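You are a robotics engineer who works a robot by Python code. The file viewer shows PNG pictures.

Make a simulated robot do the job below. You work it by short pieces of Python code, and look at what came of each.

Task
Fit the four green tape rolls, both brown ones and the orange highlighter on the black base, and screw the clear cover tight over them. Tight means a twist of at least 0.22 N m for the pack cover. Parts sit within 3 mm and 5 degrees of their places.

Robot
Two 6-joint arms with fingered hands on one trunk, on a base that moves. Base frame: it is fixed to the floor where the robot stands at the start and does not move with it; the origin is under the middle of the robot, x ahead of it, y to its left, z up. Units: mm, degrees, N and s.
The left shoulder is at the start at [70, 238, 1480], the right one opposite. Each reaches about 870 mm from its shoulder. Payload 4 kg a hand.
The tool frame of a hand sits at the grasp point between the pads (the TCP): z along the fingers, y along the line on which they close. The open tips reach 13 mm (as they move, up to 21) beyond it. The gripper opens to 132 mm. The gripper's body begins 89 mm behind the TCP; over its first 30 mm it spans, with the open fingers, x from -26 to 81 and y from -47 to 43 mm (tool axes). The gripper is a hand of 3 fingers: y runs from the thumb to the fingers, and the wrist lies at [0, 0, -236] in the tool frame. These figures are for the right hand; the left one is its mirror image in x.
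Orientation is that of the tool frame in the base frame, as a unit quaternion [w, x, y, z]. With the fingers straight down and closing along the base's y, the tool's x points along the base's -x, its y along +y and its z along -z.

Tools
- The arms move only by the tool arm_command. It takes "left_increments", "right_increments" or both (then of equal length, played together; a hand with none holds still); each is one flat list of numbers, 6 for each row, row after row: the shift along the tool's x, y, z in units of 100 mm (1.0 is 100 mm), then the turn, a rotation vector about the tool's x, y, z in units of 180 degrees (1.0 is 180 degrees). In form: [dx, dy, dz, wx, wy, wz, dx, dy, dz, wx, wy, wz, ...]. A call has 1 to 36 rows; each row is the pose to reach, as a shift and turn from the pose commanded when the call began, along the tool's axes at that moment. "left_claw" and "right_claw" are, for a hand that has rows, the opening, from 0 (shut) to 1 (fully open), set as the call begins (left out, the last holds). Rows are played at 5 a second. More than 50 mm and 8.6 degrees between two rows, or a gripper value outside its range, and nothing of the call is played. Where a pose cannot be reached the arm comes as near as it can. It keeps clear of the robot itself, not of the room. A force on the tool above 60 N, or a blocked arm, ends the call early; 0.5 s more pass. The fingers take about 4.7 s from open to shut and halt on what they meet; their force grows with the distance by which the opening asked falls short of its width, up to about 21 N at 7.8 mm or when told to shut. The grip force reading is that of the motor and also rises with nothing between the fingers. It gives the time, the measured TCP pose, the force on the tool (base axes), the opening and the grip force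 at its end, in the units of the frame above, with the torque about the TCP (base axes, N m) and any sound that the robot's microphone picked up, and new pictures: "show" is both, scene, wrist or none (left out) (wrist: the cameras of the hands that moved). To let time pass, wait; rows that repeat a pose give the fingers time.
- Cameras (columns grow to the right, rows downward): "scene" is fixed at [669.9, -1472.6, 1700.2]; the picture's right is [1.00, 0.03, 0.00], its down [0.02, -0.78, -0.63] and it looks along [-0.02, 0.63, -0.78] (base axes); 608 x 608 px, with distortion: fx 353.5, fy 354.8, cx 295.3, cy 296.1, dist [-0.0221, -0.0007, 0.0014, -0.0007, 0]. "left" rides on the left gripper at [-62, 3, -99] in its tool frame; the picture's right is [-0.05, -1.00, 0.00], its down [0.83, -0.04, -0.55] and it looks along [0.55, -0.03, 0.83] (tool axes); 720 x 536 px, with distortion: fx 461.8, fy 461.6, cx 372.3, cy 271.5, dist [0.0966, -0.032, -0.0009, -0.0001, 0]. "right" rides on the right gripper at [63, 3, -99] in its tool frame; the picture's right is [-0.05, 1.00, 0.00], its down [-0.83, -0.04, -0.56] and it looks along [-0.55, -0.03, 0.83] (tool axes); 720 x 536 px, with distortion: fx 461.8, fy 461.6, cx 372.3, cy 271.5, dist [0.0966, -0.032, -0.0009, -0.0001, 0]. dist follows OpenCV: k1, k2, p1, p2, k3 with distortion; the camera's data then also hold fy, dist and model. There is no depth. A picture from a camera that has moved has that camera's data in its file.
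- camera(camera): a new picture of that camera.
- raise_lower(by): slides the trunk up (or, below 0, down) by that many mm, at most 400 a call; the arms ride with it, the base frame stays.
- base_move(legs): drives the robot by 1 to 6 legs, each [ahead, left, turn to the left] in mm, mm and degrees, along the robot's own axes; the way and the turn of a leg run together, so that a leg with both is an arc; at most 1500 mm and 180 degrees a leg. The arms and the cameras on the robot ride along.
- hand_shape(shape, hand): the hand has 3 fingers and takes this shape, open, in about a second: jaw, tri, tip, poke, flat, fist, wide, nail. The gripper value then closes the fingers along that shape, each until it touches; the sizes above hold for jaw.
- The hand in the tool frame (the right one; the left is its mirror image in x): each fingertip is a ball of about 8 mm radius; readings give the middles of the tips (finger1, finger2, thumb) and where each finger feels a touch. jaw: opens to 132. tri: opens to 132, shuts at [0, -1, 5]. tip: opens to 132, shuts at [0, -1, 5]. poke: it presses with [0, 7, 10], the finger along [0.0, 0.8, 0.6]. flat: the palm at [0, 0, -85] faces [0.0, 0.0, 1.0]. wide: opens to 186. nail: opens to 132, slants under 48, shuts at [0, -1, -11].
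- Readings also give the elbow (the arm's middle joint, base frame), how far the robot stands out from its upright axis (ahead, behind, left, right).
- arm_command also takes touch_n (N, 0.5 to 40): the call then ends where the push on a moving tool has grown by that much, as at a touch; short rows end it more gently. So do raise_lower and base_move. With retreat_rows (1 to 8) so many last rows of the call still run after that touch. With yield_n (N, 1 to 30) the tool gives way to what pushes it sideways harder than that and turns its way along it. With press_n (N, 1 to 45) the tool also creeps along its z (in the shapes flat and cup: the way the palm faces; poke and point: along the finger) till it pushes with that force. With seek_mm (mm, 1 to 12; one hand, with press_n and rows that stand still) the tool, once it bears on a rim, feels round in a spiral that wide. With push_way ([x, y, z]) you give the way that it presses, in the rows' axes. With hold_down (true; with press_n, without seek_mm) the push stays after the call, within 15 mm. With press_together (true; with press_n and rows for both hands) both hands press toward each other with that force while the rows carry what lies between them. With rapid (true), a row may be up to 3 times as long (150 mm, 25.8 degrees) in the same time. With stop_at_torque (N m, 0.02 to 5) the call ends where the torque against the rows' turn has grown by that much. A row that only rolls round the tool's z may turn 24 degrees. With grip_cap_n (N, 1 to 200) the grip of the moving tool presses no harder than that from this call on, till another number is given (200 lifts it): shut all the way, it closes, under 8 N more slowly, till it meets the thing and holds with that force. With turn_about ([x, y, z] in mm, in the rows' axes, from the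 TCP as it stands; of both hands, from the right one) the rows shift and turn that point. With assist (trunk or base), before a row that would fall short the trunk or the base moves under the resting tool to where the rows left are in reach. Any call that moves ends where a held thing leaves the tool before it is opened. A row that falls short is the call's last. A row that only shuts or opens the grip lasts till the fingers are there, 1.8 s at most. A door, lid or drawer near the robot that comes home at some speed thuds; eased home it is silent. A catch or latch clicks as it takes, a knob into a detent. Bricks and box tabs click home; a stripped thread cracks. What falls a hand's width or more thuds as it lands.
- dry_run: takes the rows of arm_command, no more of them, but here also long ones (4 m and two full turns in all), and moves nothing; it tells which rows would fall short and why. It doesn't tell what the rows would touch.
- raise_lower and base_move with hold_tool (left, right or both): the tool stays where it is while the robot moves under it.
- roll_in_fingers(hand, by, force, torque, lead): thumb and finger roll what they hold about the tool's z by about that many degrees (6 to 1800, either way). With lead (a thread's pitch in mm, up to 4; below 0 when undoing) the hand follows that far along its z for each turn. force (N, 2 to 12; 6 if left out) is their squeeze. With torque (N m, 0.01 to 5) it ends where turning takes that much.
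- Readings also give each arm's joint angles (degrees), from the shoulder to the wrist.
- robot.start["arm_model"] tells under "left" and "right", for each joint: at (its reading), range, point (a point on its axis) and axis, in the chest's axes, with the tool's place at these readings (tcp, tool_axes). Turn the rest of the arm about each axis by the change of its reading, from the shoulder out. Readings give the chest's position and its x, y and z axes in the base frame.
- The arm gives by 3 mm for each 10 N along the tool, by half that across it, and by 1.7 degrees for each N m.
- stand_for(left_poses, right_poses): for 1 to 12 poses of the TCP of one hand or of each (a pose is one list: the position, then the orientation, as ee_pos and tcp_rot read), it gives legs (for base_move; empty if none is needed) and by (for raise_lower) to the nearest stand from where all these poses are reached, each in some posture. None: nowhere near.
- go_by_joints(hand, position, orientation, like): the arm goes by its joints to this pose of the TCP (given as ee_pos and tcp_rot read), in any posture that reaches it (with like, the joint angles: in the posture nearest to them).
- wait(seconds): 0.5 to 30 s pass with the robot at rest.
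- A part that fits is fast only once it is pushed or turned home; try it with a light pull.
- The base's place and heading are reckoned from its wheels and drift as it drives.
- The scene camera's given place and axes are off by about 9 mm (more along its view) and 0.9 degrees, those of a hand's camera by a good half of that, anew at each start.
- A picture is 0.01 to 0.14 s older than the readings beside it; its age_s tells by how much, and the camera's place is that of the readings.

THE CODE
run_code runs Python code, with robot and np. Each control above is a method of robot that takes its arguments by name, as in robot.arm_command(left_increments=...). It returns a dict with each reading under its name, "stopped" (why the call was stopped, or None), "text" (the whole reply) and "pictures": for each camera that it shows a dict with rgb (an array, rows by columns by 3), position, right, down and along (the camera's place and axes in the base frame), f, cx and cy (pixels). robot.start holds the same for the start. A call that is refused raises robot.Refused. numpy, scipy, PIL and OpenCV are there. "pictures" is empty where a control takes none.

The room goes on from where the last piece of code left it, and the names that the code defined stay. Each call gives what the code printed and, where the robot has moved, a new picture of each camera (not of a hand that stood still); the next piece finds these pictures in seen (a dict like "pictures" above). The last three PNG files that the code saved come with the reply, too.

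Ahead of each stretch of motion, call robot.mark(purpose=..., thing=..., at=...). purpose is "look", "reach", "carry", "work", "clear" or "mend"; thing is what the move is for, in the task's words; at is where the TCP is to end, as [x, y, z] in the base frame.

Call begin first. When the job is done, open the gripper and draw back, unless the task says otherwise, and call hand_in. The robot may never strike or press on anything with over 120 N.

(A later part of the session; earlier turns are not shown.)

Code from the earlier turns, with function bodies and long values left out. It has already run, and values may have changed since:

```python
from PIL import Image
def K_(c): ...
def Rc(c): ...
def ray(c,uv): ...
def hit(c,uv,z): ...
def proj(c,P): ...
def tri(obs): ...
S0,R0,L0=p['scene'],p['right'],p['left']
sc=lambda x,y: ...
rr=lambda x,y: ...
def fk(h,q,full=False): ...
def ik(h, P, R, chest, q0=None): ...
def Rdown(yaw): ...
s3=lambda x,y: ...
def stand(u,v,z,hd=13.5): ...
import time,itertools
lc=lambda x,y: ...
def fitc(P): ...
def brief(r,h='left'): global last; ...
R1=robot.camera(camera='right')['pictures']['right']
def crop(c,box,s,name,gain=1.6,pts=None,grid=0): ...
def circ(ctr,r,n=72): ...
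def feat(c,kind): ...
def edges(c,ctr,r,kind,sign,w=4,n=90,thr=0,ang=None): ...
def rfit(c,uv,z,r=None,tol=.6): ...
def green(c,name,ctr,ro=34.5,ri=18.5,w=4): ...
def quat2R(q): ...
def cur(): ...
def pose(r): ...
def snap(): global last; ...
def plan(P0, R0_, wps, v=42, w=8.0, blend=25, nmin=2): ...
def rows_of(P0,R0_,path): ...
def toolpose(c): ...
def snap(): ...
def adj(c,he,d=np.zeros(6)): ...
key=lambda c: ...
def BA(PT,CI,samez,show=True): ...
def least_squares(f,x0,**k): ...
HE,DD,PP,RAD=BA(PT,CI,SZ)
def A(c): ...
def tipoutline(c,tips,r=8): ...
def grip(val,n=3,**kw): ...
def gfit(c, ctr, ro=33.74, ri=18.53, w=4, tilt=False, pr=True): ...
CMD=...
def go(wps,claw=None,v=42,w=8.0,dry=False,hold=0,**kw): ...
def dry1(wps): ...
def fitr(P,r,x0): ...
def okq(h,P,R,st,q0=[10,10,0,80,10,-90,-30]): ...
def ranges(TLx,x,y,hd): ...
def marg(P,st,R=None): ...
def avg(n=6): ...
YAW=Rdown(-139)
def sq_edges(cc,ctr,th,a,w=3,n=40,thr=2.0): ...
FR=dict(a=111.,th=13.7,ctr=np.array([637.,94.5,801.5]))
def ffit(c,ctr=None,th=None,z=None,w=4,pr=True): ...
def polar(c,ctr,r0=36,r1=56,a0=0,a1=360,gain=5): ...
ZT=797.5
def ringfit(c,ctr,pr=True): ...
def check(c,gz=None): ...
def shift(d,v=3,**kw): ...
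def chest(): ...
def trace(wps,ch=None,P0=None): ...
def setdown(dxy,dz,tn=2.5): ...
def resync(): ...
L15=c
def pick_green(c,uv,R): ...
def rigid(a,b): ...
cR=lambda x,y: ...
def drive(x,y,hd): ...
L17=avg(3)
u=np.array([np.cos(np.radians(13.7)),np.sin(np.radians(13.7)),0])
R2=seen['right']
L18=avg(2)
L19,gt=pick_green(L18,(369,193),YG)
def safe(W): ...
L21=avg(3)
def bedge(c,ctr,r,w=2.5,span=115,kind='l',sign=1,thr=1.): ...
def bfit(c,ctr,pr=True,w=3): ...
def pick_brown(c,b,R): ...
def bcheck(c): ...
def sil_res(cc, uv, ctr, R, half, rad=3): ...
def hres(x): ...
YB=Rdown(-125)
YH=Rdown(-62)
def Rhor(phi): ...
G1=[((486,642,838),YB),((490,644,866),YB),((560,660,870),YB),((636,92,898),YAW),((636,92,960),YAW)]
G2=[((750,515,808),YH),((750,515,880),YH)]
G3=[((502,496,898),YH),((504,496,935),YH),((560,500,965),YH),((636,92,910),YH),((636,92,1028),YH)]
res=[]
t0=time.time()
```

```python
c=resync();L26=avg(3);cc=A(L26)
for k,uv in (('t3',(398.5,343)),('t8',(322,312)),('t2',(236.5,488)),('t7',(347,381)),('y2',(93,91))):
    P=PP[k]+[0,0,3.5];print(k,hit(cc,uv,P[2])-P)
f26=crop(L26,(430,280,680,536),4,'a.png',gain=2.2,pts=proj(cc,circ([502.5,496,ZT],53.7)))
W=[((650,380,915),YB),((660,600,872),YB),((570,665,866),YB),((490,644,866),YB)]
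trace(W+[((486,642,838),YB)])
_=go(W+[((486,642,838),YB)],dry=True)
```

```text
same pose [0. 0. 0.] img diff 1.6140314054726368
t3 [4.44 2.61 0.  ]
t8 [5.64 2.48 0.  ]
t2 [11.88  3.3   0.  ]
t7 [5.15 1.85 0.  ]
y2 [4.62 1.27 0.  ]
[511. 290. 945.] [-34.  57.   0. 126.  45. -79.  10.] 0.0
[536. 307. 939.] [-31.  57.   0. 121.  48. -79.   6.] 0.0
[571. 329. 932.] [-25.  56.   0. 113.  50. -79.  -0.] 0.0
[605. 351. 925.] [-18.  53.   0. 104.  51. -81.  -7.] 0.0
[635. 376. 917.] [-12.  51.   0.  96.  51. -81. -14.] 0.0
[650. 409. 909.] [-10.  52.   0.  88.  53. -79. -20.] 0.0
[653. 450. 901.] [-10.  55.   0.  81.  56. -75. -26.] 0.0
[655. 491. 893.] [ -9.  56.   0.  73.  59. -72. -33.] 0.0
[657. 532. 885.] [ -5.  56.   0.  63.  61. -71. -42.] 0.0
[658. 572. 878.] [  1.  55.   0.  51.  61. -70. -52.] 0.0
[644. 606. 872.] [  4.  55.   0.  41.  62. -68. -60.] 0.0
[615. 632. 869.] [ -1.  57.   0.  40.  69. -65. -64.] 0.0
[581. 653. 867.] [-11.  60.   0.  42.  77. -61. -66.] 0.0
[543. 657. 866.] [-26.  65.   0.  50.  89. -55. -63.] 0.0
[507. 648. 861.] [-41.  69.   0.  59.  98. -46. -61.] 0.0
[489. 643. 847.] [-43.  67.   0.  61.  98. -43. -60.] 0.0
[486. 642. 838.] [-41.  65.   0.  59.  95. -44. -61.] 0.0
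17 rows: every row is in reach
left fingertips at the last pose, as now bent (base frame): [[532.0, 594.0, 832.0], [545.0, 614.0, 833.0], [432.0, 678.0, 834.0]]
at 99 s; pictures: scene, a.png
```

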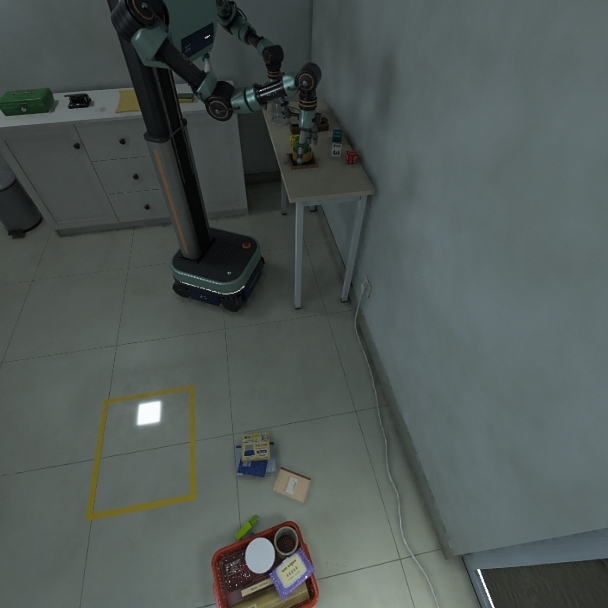

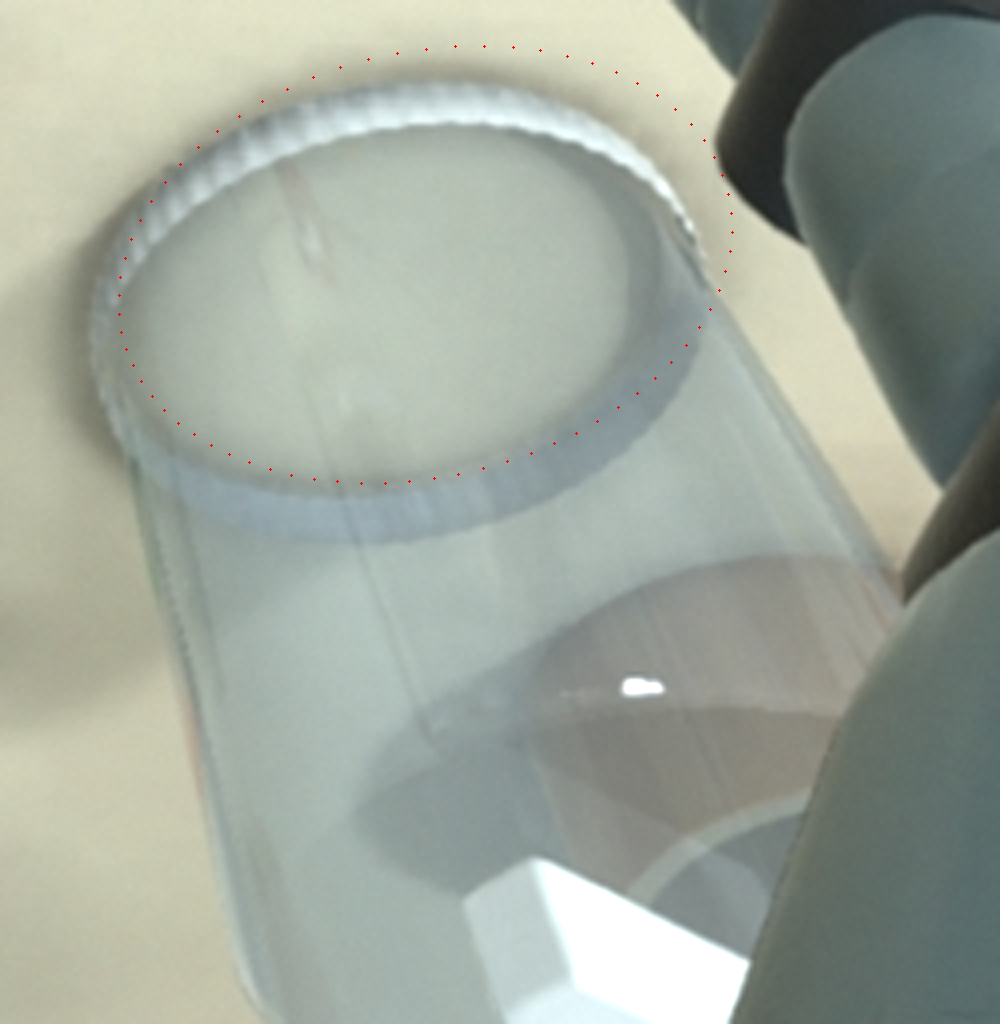

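```python
W=[((660,380,915),YB),((665,595,876),YB),((575,668,870),YB),((496,647,868),YB)]
if safe(W): go(W)
L27=avg(3)
```

```text
t 103.4 stop None pos [496.5, 645.3, 869.6] rot [0.0, 0.887, 0.461, 0.002] F [-0.3, 0.3, 0.7] T [0.03, -0.01, -0.01] w 112.4 gf 0.0 
  tips [[-12.4, 63.9, 5.4], [12.5, 62.5, 5.3], [-0.1, -65.4, 3.9]] q [-56.5, 77.2, 0.0, 65.7, 113.2, -35.5, -61.6] chest [149.5, 14.0, 1419.2] [145.8, 15.0, -16.9]
  at [494.61 645.88 868.01] off [-1.39 -1.12  0.01] [ 0.19 -0.23 -0.22]
same pose [0. 0. 0.] img diff 1.310244783029298
at 103 s; pictures: scene, left
```

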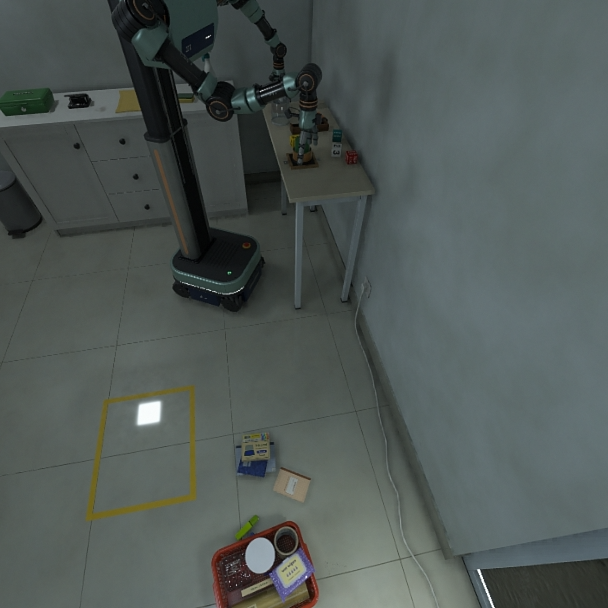

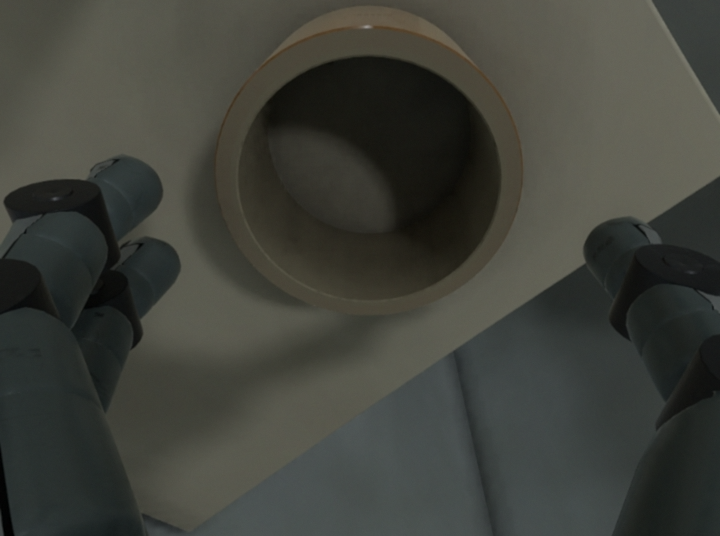

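```python
b=bfit(L27,hit(A(L27),(370,197),845))
if abs(b[2]-845)<3: L28,bt=pick_brown(L27,b,YB)
```

```text
brown [493.73 640.89 845.81] tool [-4.7   2.12 22.18] 109 0.07 | free [493.72 640.84 845.9 ] [0.38 0.49] 0.06
move [  0.05  -5.4  -29.2 ]
t 104.6 stop None pos [495.3, 639.5, 839.6] rot [0.001, 0.887, 0.462, -0.001] F [-0.4, -0.5, 0.0] T [-0.03, -0.02, 0.02] w 112.4 gf 0.0 
  tips [[-12.4, 63.9, 5.4], [12.5, 62.5, 5.3], [-0.1, -65.4, 3.9]] q [-41.4, 66.3, 0.0, 60.0, 96.0, -43.5, -60.0] chest [149.6, 13.9, 1419.2] [145.8, 15.0, -16.9]
  at [495.07 639.66 839.4 ] off [-0.49 -1.55  0.59] [-0.01 -0.01 -0.16]
t 106.9 stop None pos [495.6, 639.3, 839.9] rot [0.001, 0.887, 0.462, 0.0] F [0.2, 0.2, 0.7] T [-0.01, 0.01, 0.0] w 80.4 gf 12.3 
  tips [[-12.7, 47.2, 5.3], [12.1, 47.2, 6.2], [0.6, -51.6, 4.4]] q [-41.6, 66.4, 0.0, 60.1, 96.0, -43.4, -60.0] chest [149.5, 13.7, 1419.2] [145.8, 15.0, -16.9]
['left_touch: [[-10.4, 40.9, 4.2], [10.8, 42.2, 5.6], [0.0, -45.6, 2.8]]']
same pose [0. 0. 0.] img diff 3.180734349087894
brown [493.57 640.96 846.15] tool [ 0.22 -2.22 -6.5 ] 105 0.07 | free [493.57 640.89 846.24] [0.35 0.34] 0.05
at 107 s; pictures: scene, left
```

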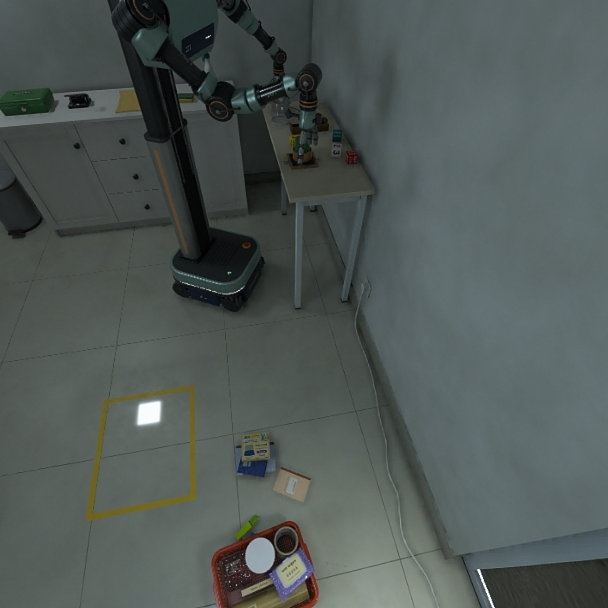

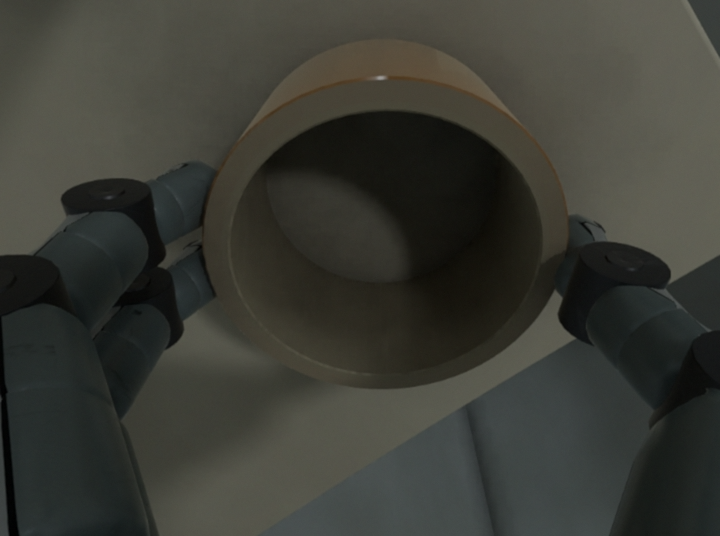

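```python
BC=np.array([641.,92.5]);FR['ctr'][:2]=BC;off=YB@np.r_[bt[:2],0];T=BC-off[:2]
robot.mark(purpose='carry',thing='brown tape roll',at=[float(T[0]),float(T[1]),899])
W=[((500,642,860),YB),((575,662,872),YB),((668,590,892),YB),((682,400,915),YB),((662,230,962),YB),((T[0],T[1],962),YB),((T[0],T[1],953),YB)]
if safe(W):
    go(W);c=avg(3);L29=c
    b=bfit(c,c['P']+c['R']@bt);g=gfit(c,np.r_[BC,905.7],w=3.5);print(b-g)
    try: x=ffit(c);print(b-x[:3])
    except Exception as e: print(e)
```

```text
t 112.0 stop None pos [646.3, 91.5, 953.5] rot [0.001, 0.887, 0.462, 0.0] F [0.6, 1.4, -0.3] T [-0.02, 0.01, -0.03] w 79.4 gf 11.4 
  tips [[-12.7, 47.2, 5.3], [12.5, 46.9, 5.2], [0.6, -51.6, 4.4]] q [8.2, -4.0, 0.0, 102.4, -4.2, -110.4, -19.3] chest [152.1, 12.5, 1419.2] [145.8, 15.0, -16.9]
  >> ['left_touch: [[-10.5, 40.8, 4.7], [11.0, 40.6, 4.9], [-0.1, -46.4, 3.0]]']
  at [644.57  92.6  953.24] off [1.88 1.55 0.24] [ 0.16  0.01 -0.09]
same pose [0. 0. 0.] img diff 7.664942647871753
brown [642.86  94.2  958.96] tool [ 0.34 -2.34 -5.71] 106 0.07 | free [642.88  94.29 958.91] [-0.6  -0.64] 0.04
green [635.88  81.57 980.07] tool [-13.96  -0.83 -26.86] n [36, 0] rms 0.15 | free [635.47  81.15 986.05] [-9.15 -7.13] 0.14
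[  6.98  12.63 -21.12]
frame [638.37  91.2  811.75  13.38 107.6 ] n [ 5  4 20 20] rms 0.05
[  4.48   3.   147.2 ]
at 112 s; pictures: scene, left
```

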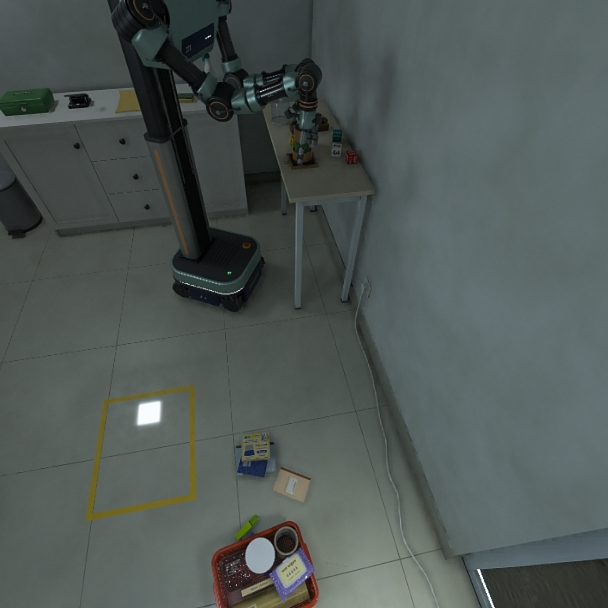

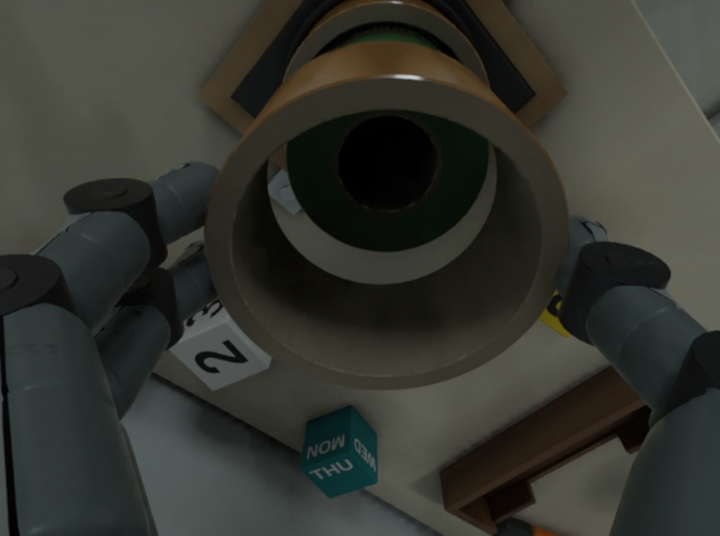

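```python
FR['ctr'][:2]=x[:2];FR['th']=13.4
def gout(c,x):
    cc=A(c);k=x[:3]+[0,-1,95.3];yw=np.degrees(np.arctan2(c['R'][1,0],c['R'][0,0]))
    e=edges(cc,k,33.9,'l',1,w=2,thr=2,ang=yw+np.arange(-95,96,2.));(xy,r_,sd),e=rfit(cc,e,k[2],33.9,.25);print('green outline',xy,r_,len(e),xy-x[:2])
    k=c['P']+c['R']@bt-[0,0,47.6];e=edges(cc,k,37.8,'l',-1,w=1.5,thr=1,ang=yw+np.arange(-90,91,2.));(xb,r_,sd),e=rfit(cc,e,k[2],37.8,.25);xb=fitr(hit(cc,e,k[2]),37.8,xb);print('brown lower bore',xb,r_,len(e),'vs model',xb-k[:2],'vs frame',xb-x[:2])
gout(c,x)
shift([-4.0,-3.3,-2],v=5)
c=avg(2);x=ffit(c);gout(c,x)
```

```text
green outline [638.28  90.01] 33.5 96 [-0.09 -1.19]
brown lower bore [643.61  95.03] 37.9 91 vs model [0.73 1.  ] vs frame [5.24 3.83]
t 112.8 stop None pos [642.3, 88.7, 950.8] rot [0.0, 0.887, 0.462, 0.001] F [-0.5, -1.1, 0.1] T [0.01, -0.01, 0.0] w 79.4 gf 11.9 
  tips [[-12.7, 47.2, 5.3], [12.5, 46.9, 5.2], [0.6, -51.6, 4.4]] q [7.8, -4.9, 0.0, 102.5, -5.2, -110.0, -19.5] chest [152.0, 12.3, 1419.2] [145.8, 15.0, -16.9]
  >> ['left_touch: [[-9.9, 41.4, 5.0], [10.7, 40.3, 4.4], [0.1, -46.6, 2.9]]']
  at [641.62  88.13 949.89] off [ 2.27 -0.15 -1.19] [ 0.05 -0.17  0.  ]
same pose [0. 0. 0.] img diff 4.0658132946379215
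frame [638.86  89.42 810.67  13.45 107.6 ] n [ 4  3 22 23] rms 0.04
green outline [638.49  88.44] 33.6 96 [-0.37 -0.98]
brown lower bore [640.81  90.48] 37.9 91 vs model [0.9  0.91] vs frame [1.95 1.06]
at 113 s; pictures: scene, left
```

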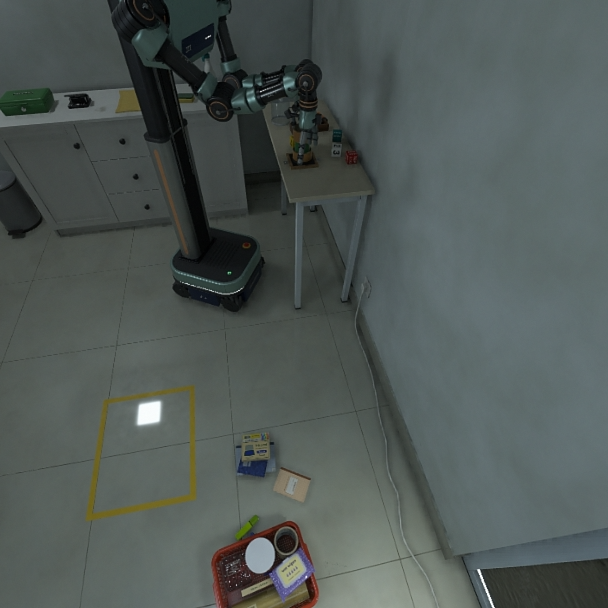

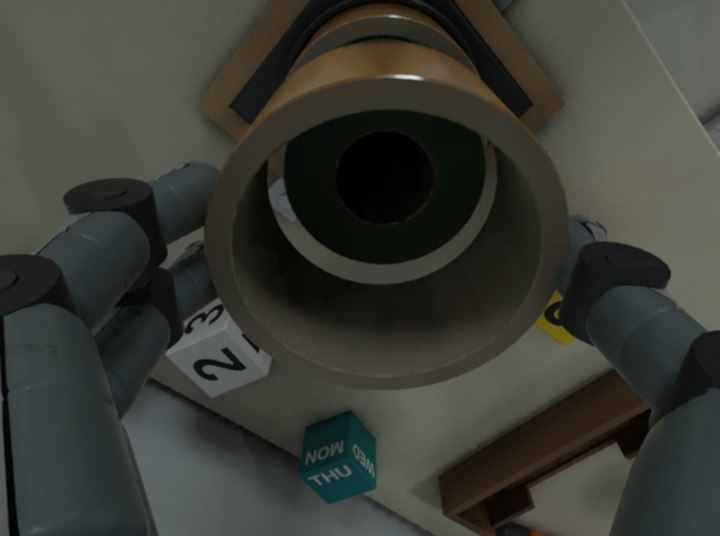

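```python
P0=CMD[0].copy();R=CMD[1].copy()
go([(P0+[-1.1,-.5,-1.5],R),(P0+[-1.1,-.5,-47.5],R)],v=5,touch_n=3)
c=avg(3);bb,x=bcheck(c);g=gfit(c,x[:3]+[0,-1,95.3],w=2);print('green-frame',g-x[:3])
crop(c,(200,0,580,200),3.6,'a.png',gain=2.5)
```

```text
t 115.6 stop None pos [639.7, 85.6, 903.7] rot [0.001, 0.887, 0.462, 0.001] F [0.1, 0.3, -0.3] T [-0.01, 0.04, -0.03] w 79.4 gf 12.5 
  tips [[-12.7, 47.2, 5.3], [12.5, 46.9, 5.2], [0.6, -51.6, 4.4]] q [6.0, -4.7, 0.0, 95.9, -4.8, -101.7, -18.9] chest [151.9, 12.4, 1419.2] [145.8, 15.0, -16.9]
  >> ['left_touch: [[-9.8, 41.6, 5.1], [11.3, 41.4, 5.0], [0.1, -46.1, 3.3]]']
  at [639.2   86.34 902.61] off [ 0.16 -1.4  -0.56] [ 0.12 -0.   -0.08]
same pose [0. 0. 0.] img diff 3.18730565920398
frame [637.75  89.73 810.23  13.35 107.6 ] n [ 4  2 26 26] rms 0.05
brown bottom-frame [-0.44 -3.38] [-0.25 -1.96 51.28] 57
green [637.68  88.67 905.78] tool [ 1.04 -2.59 -3.16] n [120, 120] rms 0.12 | free [637.7   88.73 905.61] [-0.24 -0.21] 0.12
green-frame [-0.07 -1.07 95.55]
at 116 s; pictures: scene, left, a.png
```

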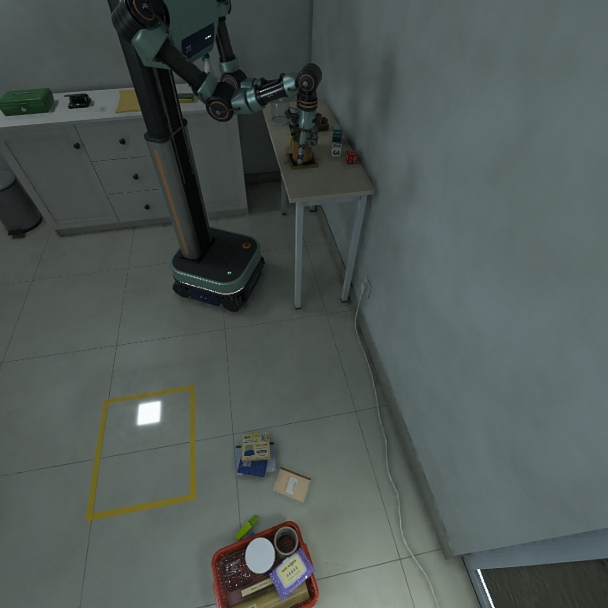

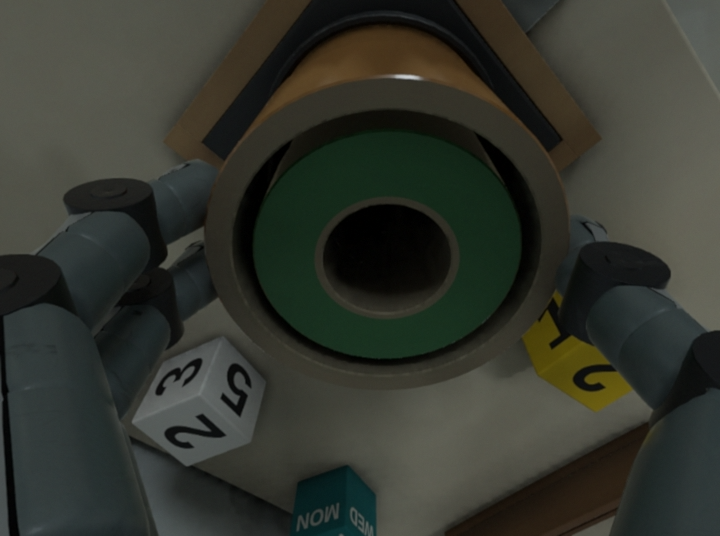

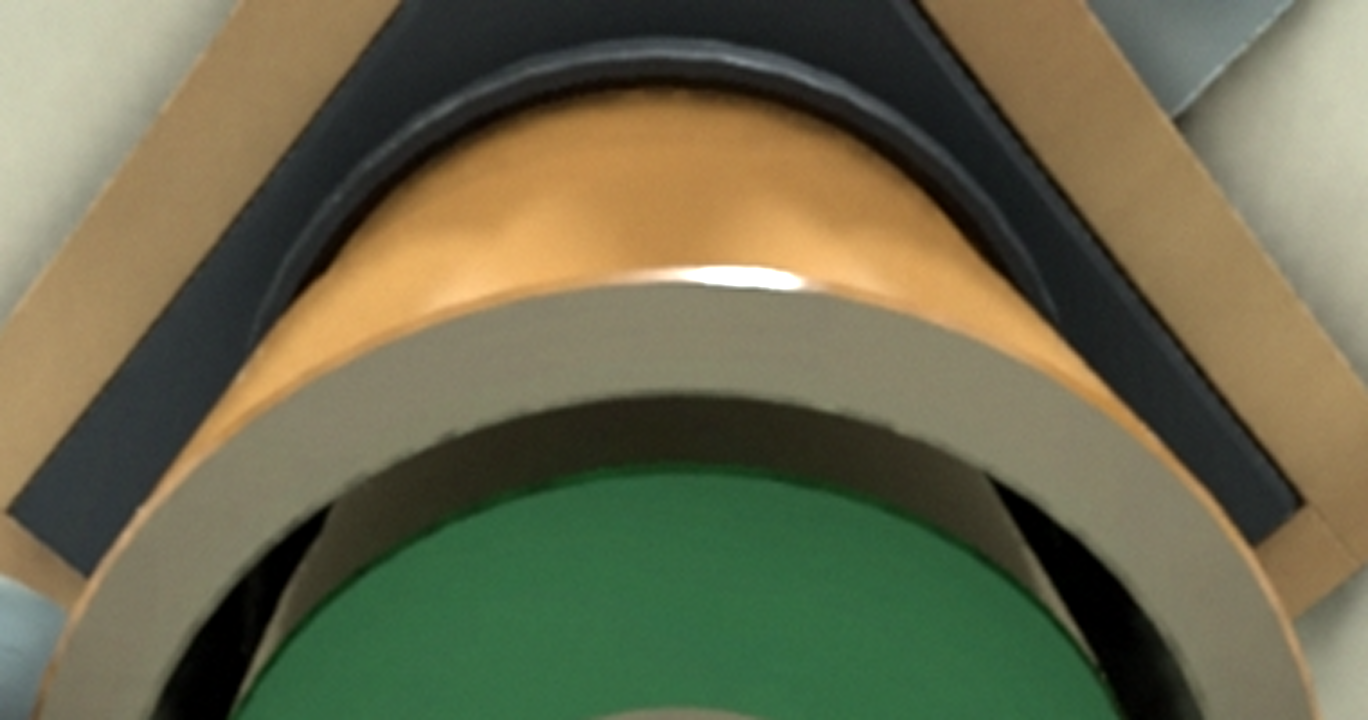

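```python
P0=CMD[0].copy();R=CMD[1].copy()
go([(P0+[.5,1.7,0],R),(P0+[.5,1.7,-7],R)],v=1.8,touch_n=2.5)
c=avg(3);bb,x=bcheck(c);b=bfit(c,c['P']+c['R']@bt,w=1.5);print('top',b-x[:3]);g=gfit(c,x[:3]+[0,-1,95.3],w=2);print('green-frame',g-x[:3])
if last['stopped'] and np.linalg.norm((b-x[:3])[:2]-[.45,0])<1.0:
    robot.mark(purpose='clear',thing='brown tape roll',at=[640,88,945])
    grip(.8,n=1);c=avg(2);x=ffit(c);b=bfit(c,b,w=1.5);print('top',b-x[:3])
```

```text
t 117.2 stop stopped in row 6 (left hand): the force on the tool changed by as much as was asked; the commanded pose now lies on the row's line, as far along as the tool got pos [641.8, 88.9, 901.2] rot [0.0, 0.887, 0.462, 0.0] F [-0.6, 0.6, -0.2] T [-0.01, 0.01, 0.0] w 79.4 gf 11.4 
  tips [[-12.7, 47.2, 5.3], [12.5, 46.9, 5.2], [0.6, -51.6, 4.4]] q [6.1, -4.1, 0.0, 95.3, -4.2, -101.3, -18.8] chest [152.0, 12.4, 1419.2] [145.8, 15.0, -16.9]
  >> ["stopped in row 6 (left hand): the force on the tool changed by as much as was asked; the commanded pose now lies on the row's line, as far along as the tool got", 'left_touch: [[-10.0, 41.1, 5.2], [11.2, 41.3, 4.8], [-0.6, -46.4, 2.5]]']
  at [639.28  89.51 899.8 ] off [-0.32  0.57  3.83] [ 0.    0.07 -0.05]
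same pose [0. 0. 0.] img diff 1.4208229684908789
frame [636.7   90.28 810.34  13.39 107.6 ] n [ 5  3 24 24] rms 0.05
brown bottom-frame [0.5  0.76] [ 0.89  0.68 48.36] 57
brown [637.7   91.3  905.52] tool [ 0.56 -2.33 -5.72] 124 0.05 | free [637.7   91.32 905.48] [-0.14 -0.16] 0.05
top [ 1.    1.02 95.18]
green [636.46  89.17 906.01] tool [-1.89 -2.12 -6.22] n [120, 120] rms 0.14 | free [636.45  89.18 906.  ] [-0.16  0.06] 0.14
green-frame [-0.23 -1.11 95.68]
at 117 s; pictures: scene
```

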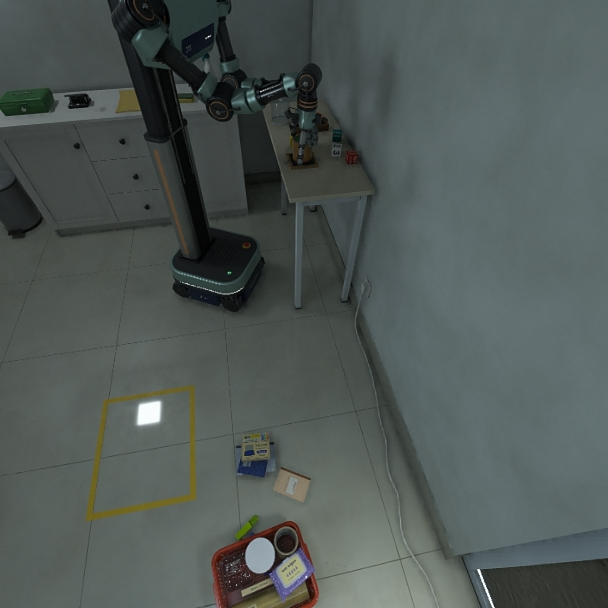

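```python
robot.mark(purpose='clear',thing='brown tape roll',at=[640,90,945])
grip(.82,n=1)
shift([0,1,45],v=28)
L30=avg(3);x=ffit(L30);b=bfit(L30,b,w=2);g=gfit(L30,x[:3]+[0,-1,95.3],w=2);print('brown',b-x[:3],'green',g-x[:3])
for ch in [(152,12.4,z,-16.9) for z in (1290,1320,1350,1380)]:
    print(ch[2],ik('left',(756,517,808),YH,ch,[10,10,0,80,10,-90,-30]),marg((638,90,925),ch,YH))
    for phi in (-75,-60,-45):
        print('   ',phi,[ (np.round(k[0]),round(k[1],1)) for k in [ik('left',(638,90,z),Rhor(phi),ch,[-20,20,0,100,120,-40,0]) for z in (1015,920)]])
```

```text
t 118.7 stop None pos [641.7, 88.8, 901.1] rot [0.001, 0.887, 0.462, 0.001] F [-0.5, -0.3, -0.5] T [0.02, 0.0, 0.01] w 107.3 gf 0.0 
  tips [[-12.1, 60.9, 5.2], [12.1, 62.1, 5.0], [0.1, -63.3, 3.9]] q [6.0, -4.1, 0.0, 95.4, -4.2, -101.2, -18.8] chest [151.9, 12.4, 1419.2] [145.8, 15.0, -16.9]
[]
t 119.9 stop None pos [640.2, 90.2, 944.4] rot [0.001, 0.887, 0.462, 0.001] F [0.0, 0.5, -0.1] T [-0.01, 0.03, 0.01] w 107.6 gf 0.1 
  tips [[-12.1, 60.9, 5.2], [12.1, 62.1, 5.0], [0.1, -63.3, 3.9]] q [7.2, -4.5, 0.0, 102.1, -4.8, -108.9, -19.4] chest [152.0, 12.5, 1419.2] [145.8, 15.0, -16.9]
  at [641.02  90.01 943.53] off [ 1.74 -0.5  -1.27] [-0.07 -0.17  0.05]
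same pose [0. 0. 0.] img diff 2.224455845771144
frame [638.57  89.78 810.36  13.4  107.6 ] n [ 5  4 22 22] rms 0.06
brown [639.57  90.81 905.27] tool [-0.27 -1.71 38.26] 125 0.05 | free [639.58  90.82 905.21] [-0.11 -0.23] 0.05
green [638.33  88.58 906.06] tool [-2.8  -1.44 37.46] n [120, 120] rms 0.12 | free [638.29  88.54 906.29] [0.08 0.44] 0.12
brown [ 0.99  1.02 94.9 ] green [-0.24 -1.2  95.7 ]
1290 (array([ 23.96,  48.4 ,   0.  ,  45.14,  43.61, -82.11,  12.72]), np.float64(3.26540580689313e-13), np.float64(32.89180840920241)) -44.56262418759311
    -75 [(array([-22.,  48.,   0., 110., 143., -44., -12.]), np.float64(0.0)), (array([-17.,  32.,   0.,  93., 131., -58., -17.]), np.float64(0.0))]
    -60 [(array([-32.,  48.,   0., 120., 154., -23., -26.]), np.float64(0.0)), (array([-26.,  30.,   0., 102., 137., -39., -24.]), np.float64(0.0))]
    -45 [(array([-36.,  36.,   0., 127., 151.,  -8., -32.]), np.float64(0.0)), (array([-32.,  22.,   0., 109., 140., -25., -34.]), np.float64(0.0))]
1320 (array([ 27.81,  45.42,   0.  ,  36.32,  40.22, -77.22,   8.84]), np.float64(0.0005069355385666938), np.float64(34.31748592454109)) -30.40311110134079
    -75 [(array([-21.,  42.,   0., 105., 138., -49., -12.]), np.float64(0.0)), (array([-14.,  29.,   0.,  86., 129., -62., -20.]), np.float64(0.0))]
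    -60 [(array([-30.,  41.,   0., 115., 144., -29., -22.]), np.float64(0.0)), (array([-24.,  26.,   0.,  96., 136., -44., -27.]), np.float64(0.0))]
    -45 [(array([-35.,  30.,   0., 122., 142., -14., -28.]), np.float64(0.0)), (array([-30.,  19.,   0., 103., 141., -29., -38.]), np.float64(0.0))]
1350 (array([ 36.71,  42.24,   0.  ,  19.69,  35.18, -69.21,   2.26]), np.float64(5.684341886080802e-14), np.float64(17.694958771622254)) -13.938113938539253
    -75 [(array([-19.,  37.,   0., 100., 134., -53., -14.]), np.float64(0.0)), (array([-12.,  26.,   0.,  79., 128., -66., -24.]), np.float64(0.0))]
    -60 [(array([-28.,  35.,   0., 109., 139., -34., -22.]), np.float64(0.0)), (array([-21.,  23.,   0.,  89., 135., -48., -31.]), np.float64(0.0))]
    -45 [(array([-34.,  26.,   0., 116., 140., -19., -30.]), np.float64(0.0)), (array([-27.,  16.,   0.,  96., 143., -34., -42.]), np.float64(0.0))]
1380 (array([ 39.76,  40.36,   0.  ,  10.75,  33.8 , -61.16,  -0.64]), np.float64(9.21167424714281), np.float64(8.75461444722114)) 2.543443033667103
    -75 [(array([-17.,  33.,   0.,  94., 132., -57., -16.]), np.float64(0.0)), (array([ -9.,  23.,   0.,  70., 127., -69., -29.]), np.float64(0.0))]
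    -60 [(array([-26.,  30.,   0., 103., 137., -39., -24.]), np.float64(0.0)), (array([-18.,  21.,   0.,  81., 135., -52., -35.]), np.float64(0.0))]
    -45 [(array([-32.,  22.,   0., 110., 140., -24., -33.]), np.float64(0.0)), (array([-25.,  14.,   0.,  88., 144., -38., -46.]), np.float64(0.0))]
at 120 s; pictures: scene, left
```

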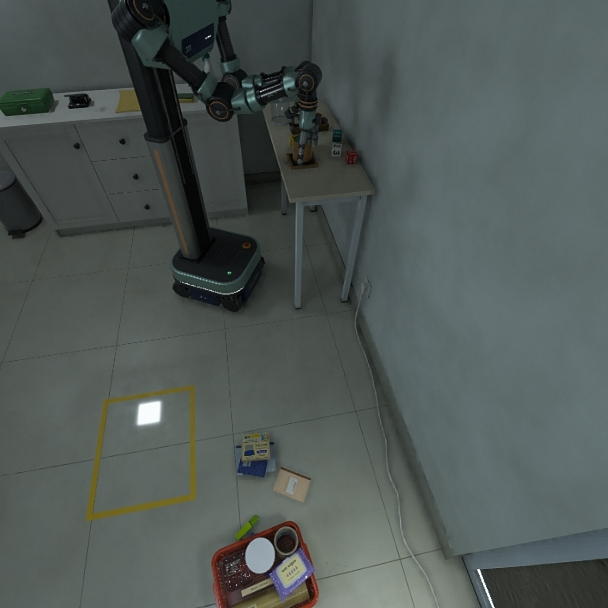

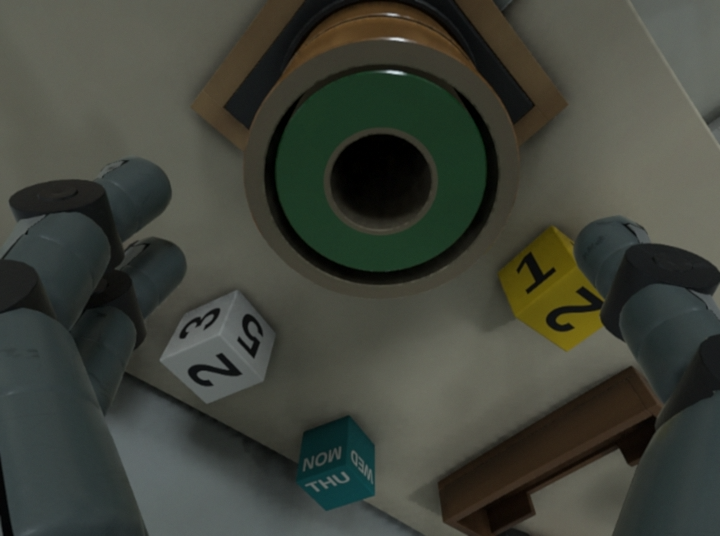

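```python
fs1=crop(L21,(100,40,220,140),8,'a.png',gain=1.6);fs2=crop(L17,(115,90,235,190),8,'b.png',gain=1.6);fs3=crop(R2,(530,55,650,155),8,'c.png',gain=1.6)
Image.fromarray(np.hstack([np.array(Image.open(n)) for n in ('a.png','b.png')])).save('a.png')
crop(L19,(0,150,260,400),4,'b.png',gain=2.5)
crop(R1,(0,0,720,536),1.5,'d.png',gain=1.4)
Image.fromarray(np.hstack([np.array(Image.open('c.png')),np.array(Image.open('d.png'))[:800]])).save('c.png')
import os;os.remove('d.png')
for n in ('a.png','b.png','c.png'): Image.open(n).copy().save(n)
```

```text
at 120 s; pictures: a.png, b.png
```

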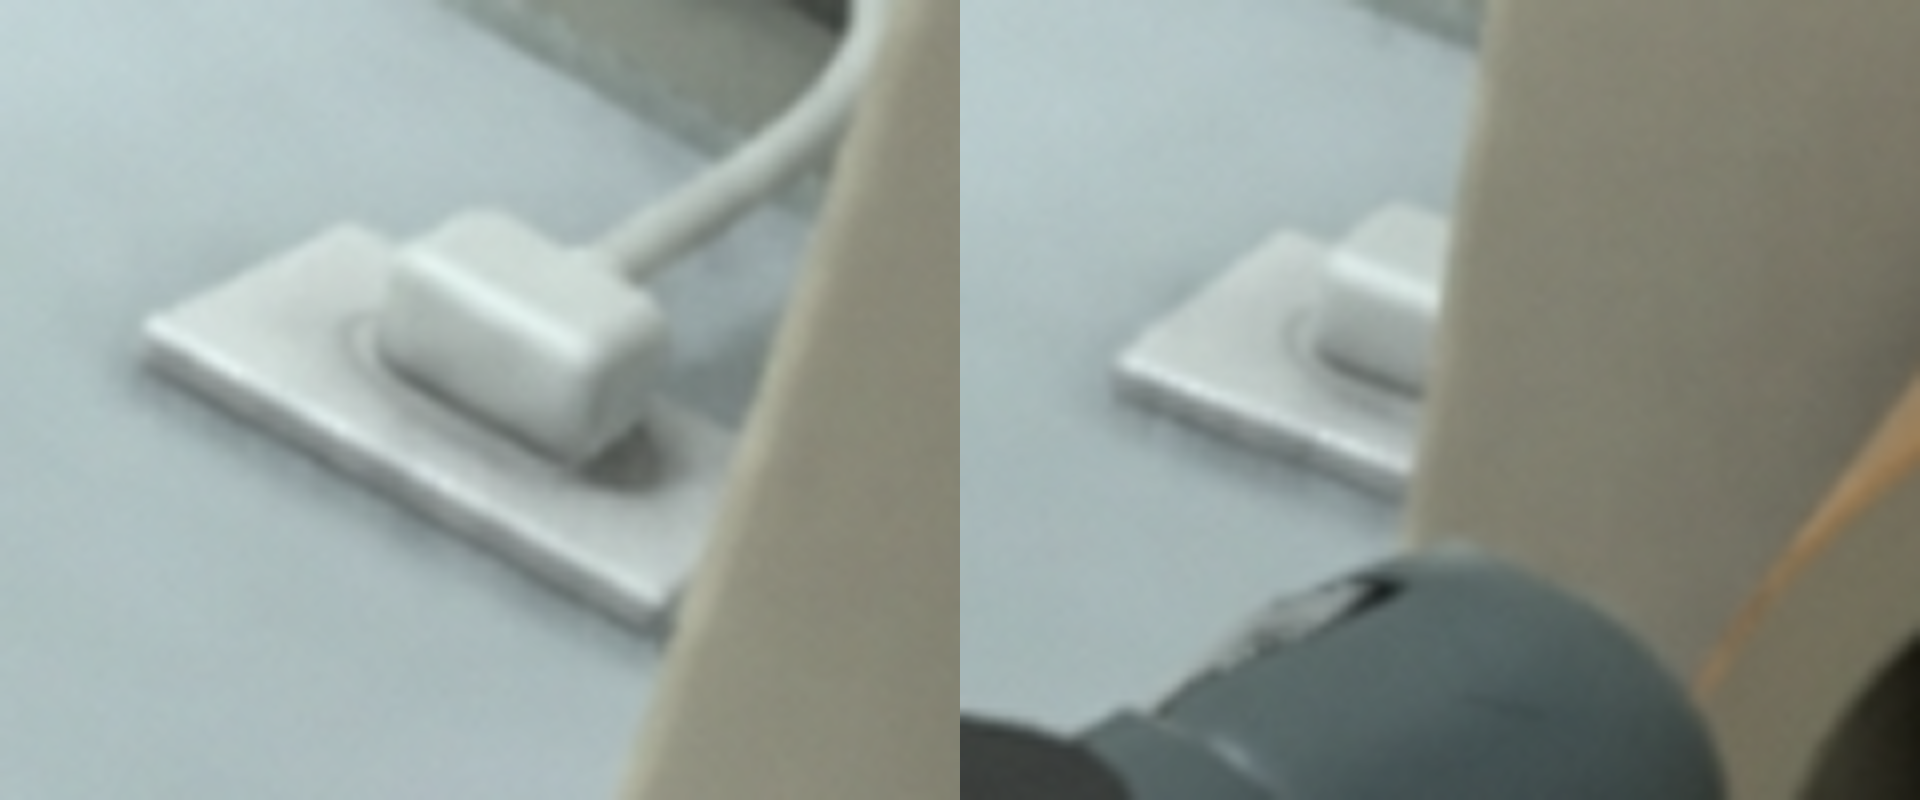

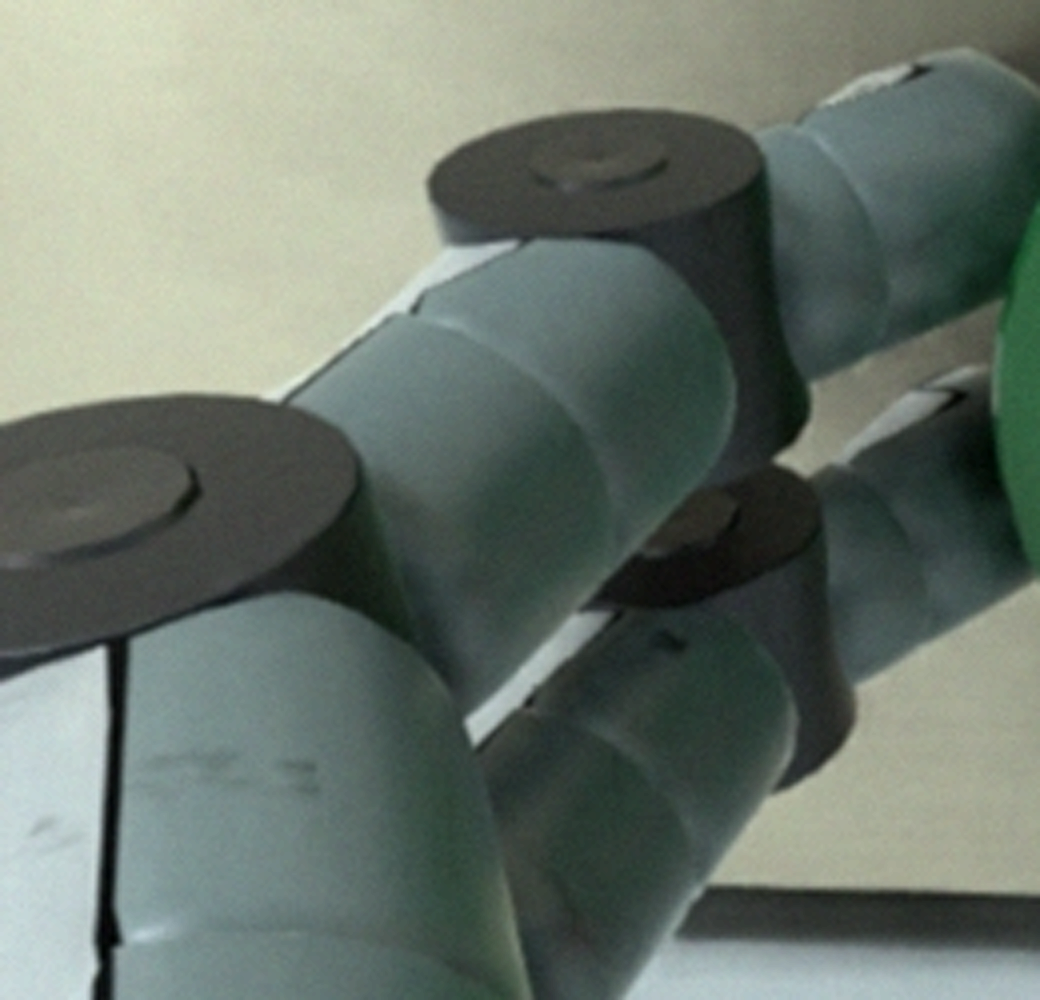

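```python
R3=robot.camera(camera='right')['pictures']['right']
obs=[(A(L21),fs1(145,357)),(A(L17),fs2(158,393)),(R0,(304.3,250)),(R2,(572,132)),(R3,(423,217.5))]
P,res=tri(obs);print(P,res,P@u)
P,res=tri(obs+[(S0,(369.5,298))]);print(P,res,P@u)
cc=A(L19)
for uv in [(20,150+508/4),(600/4,150+158/4),(360/4,150+470/4)]:
    d=ray(cc,uv)[0]@L19['R'];o=(cc['position']-L19['P'])@L19['R'];print(o+d*((-22.5-o[0])/d[0]))
print('table edge',hit(A(L15),[(132,404),(360,533)],ZT)@u,hit(A(L26),[(121,453),(300,532)],ZT)@u,hit(A(L18),[(200,299),(555,314)],ZT)@u)
print('hl in L26',hit(A(L26),[(268,494),(371,523)],ZT+14),hit(A(L26),[(268,494),(371,523)],ZT+14)@u)
crop(R3,(380,120,520,250),7,'a.png',gain=1.5)
crop(S0,(240,0,330,135),9,'b.png',gain=1.6)
```

```text
[1016.9  -289.72  338.43] [array([-3.8, -1. ]), array([-5.4, -0.3]), array([ 2.1, -2. ]), array([-1.1,  1.2]), array([ 2.9, -2.3])] 919.3513747901562
[1045.23 -298.52  274.8 ] [array([ 1. , -0.8]), array([-0.2, -2. ]), array([ 3.2, -5.3]), array([-13. ,   6.2]), array([-0.3, -3.3]), array([ 3.9, -4.1])] 944.7935286954394
[-22.5   50.87 -48.15]
[-22.5   45.52 -17.72]
[-22.5   43.34 -45.12]
table edge [916.51 917.2 ] [915.8  918.04] [911.04 910.08]
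hl in L26 [[765.73 510.25 811.5 ]
 [716.79 600.93 811.5 ]] [864.79 838.72]
at 120 s; pictures: a.png, b.png
```

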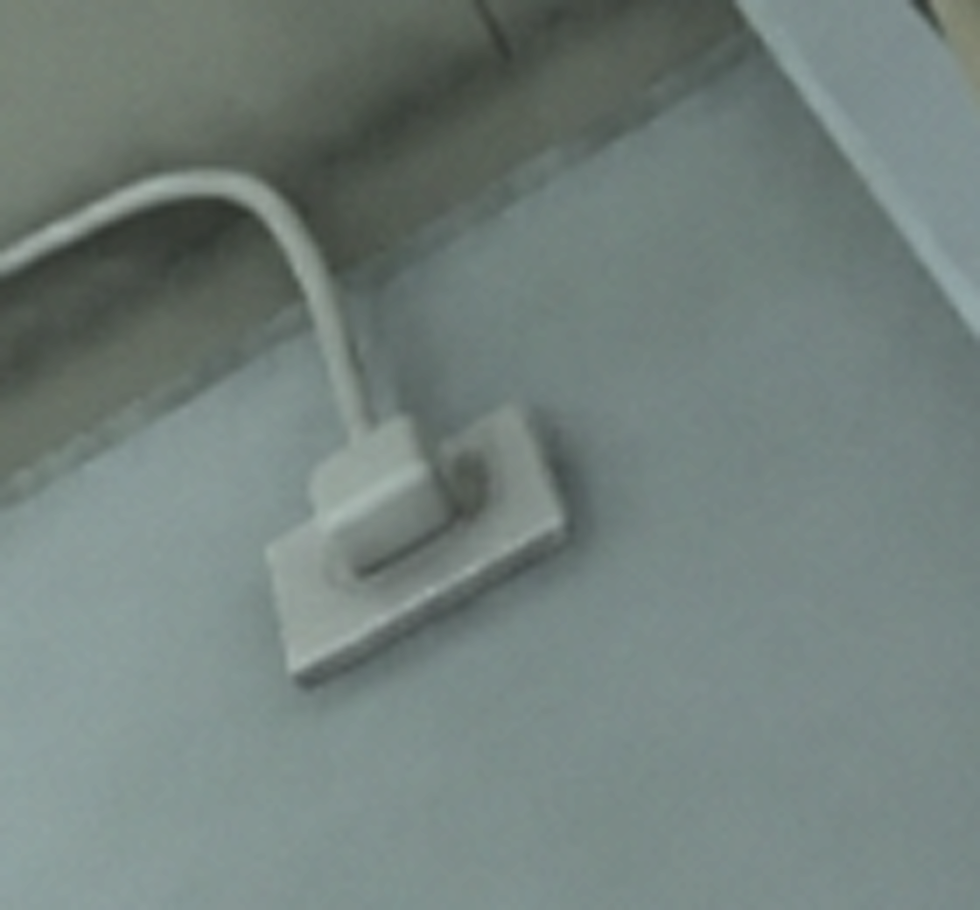

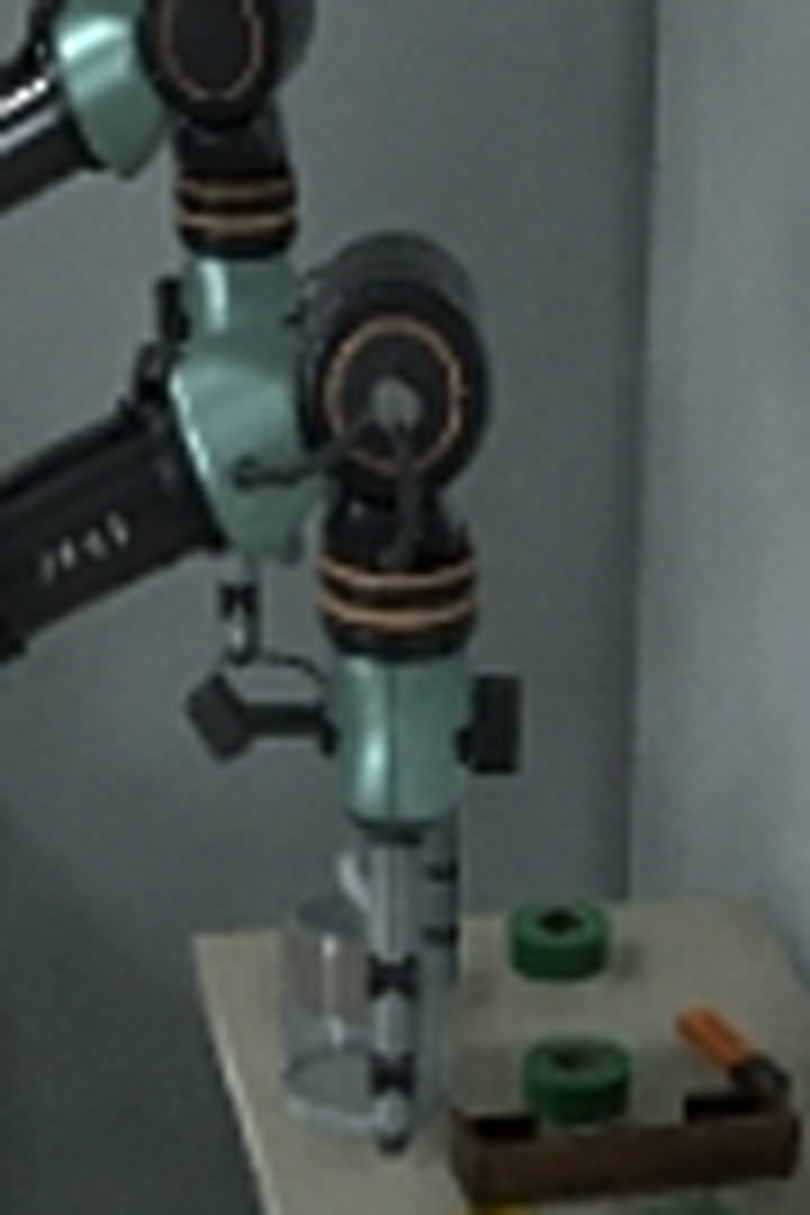

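```python
print(hit(A(L21),fs1(145,357),340)@u,hit(A(L17),fs2(158,393),340)@u)
robot.mark(purpose='reach',thing='orange highlighter',at=[756,514,809])
r=robot.hand_shape(shape='tip',hand='left');brief(r)
```

```text
917.3471124216235 916.0062225918426
t 120.8 stop None pos [639.9, 90.1, 944.0] rot [0.001, 0.887, 0.462, 0.001] F [-1.4, 0.4, -0.7] T [0.04, 0.0, 0.0] w 129.0 gf 0.1 
  tips [[-12.7, 75.1, 4.5], [11.6, 73.2, 5.0], [-0.3, -73.4, 3.7]] q [7.2, -4.5, 0.0, 102.0, -4.7, -109.0, -19.4] chest [151.9, 12.4, 1419.2] [145.8, 15.0, -16.9]
at 121 s; pictures: scene, left
```

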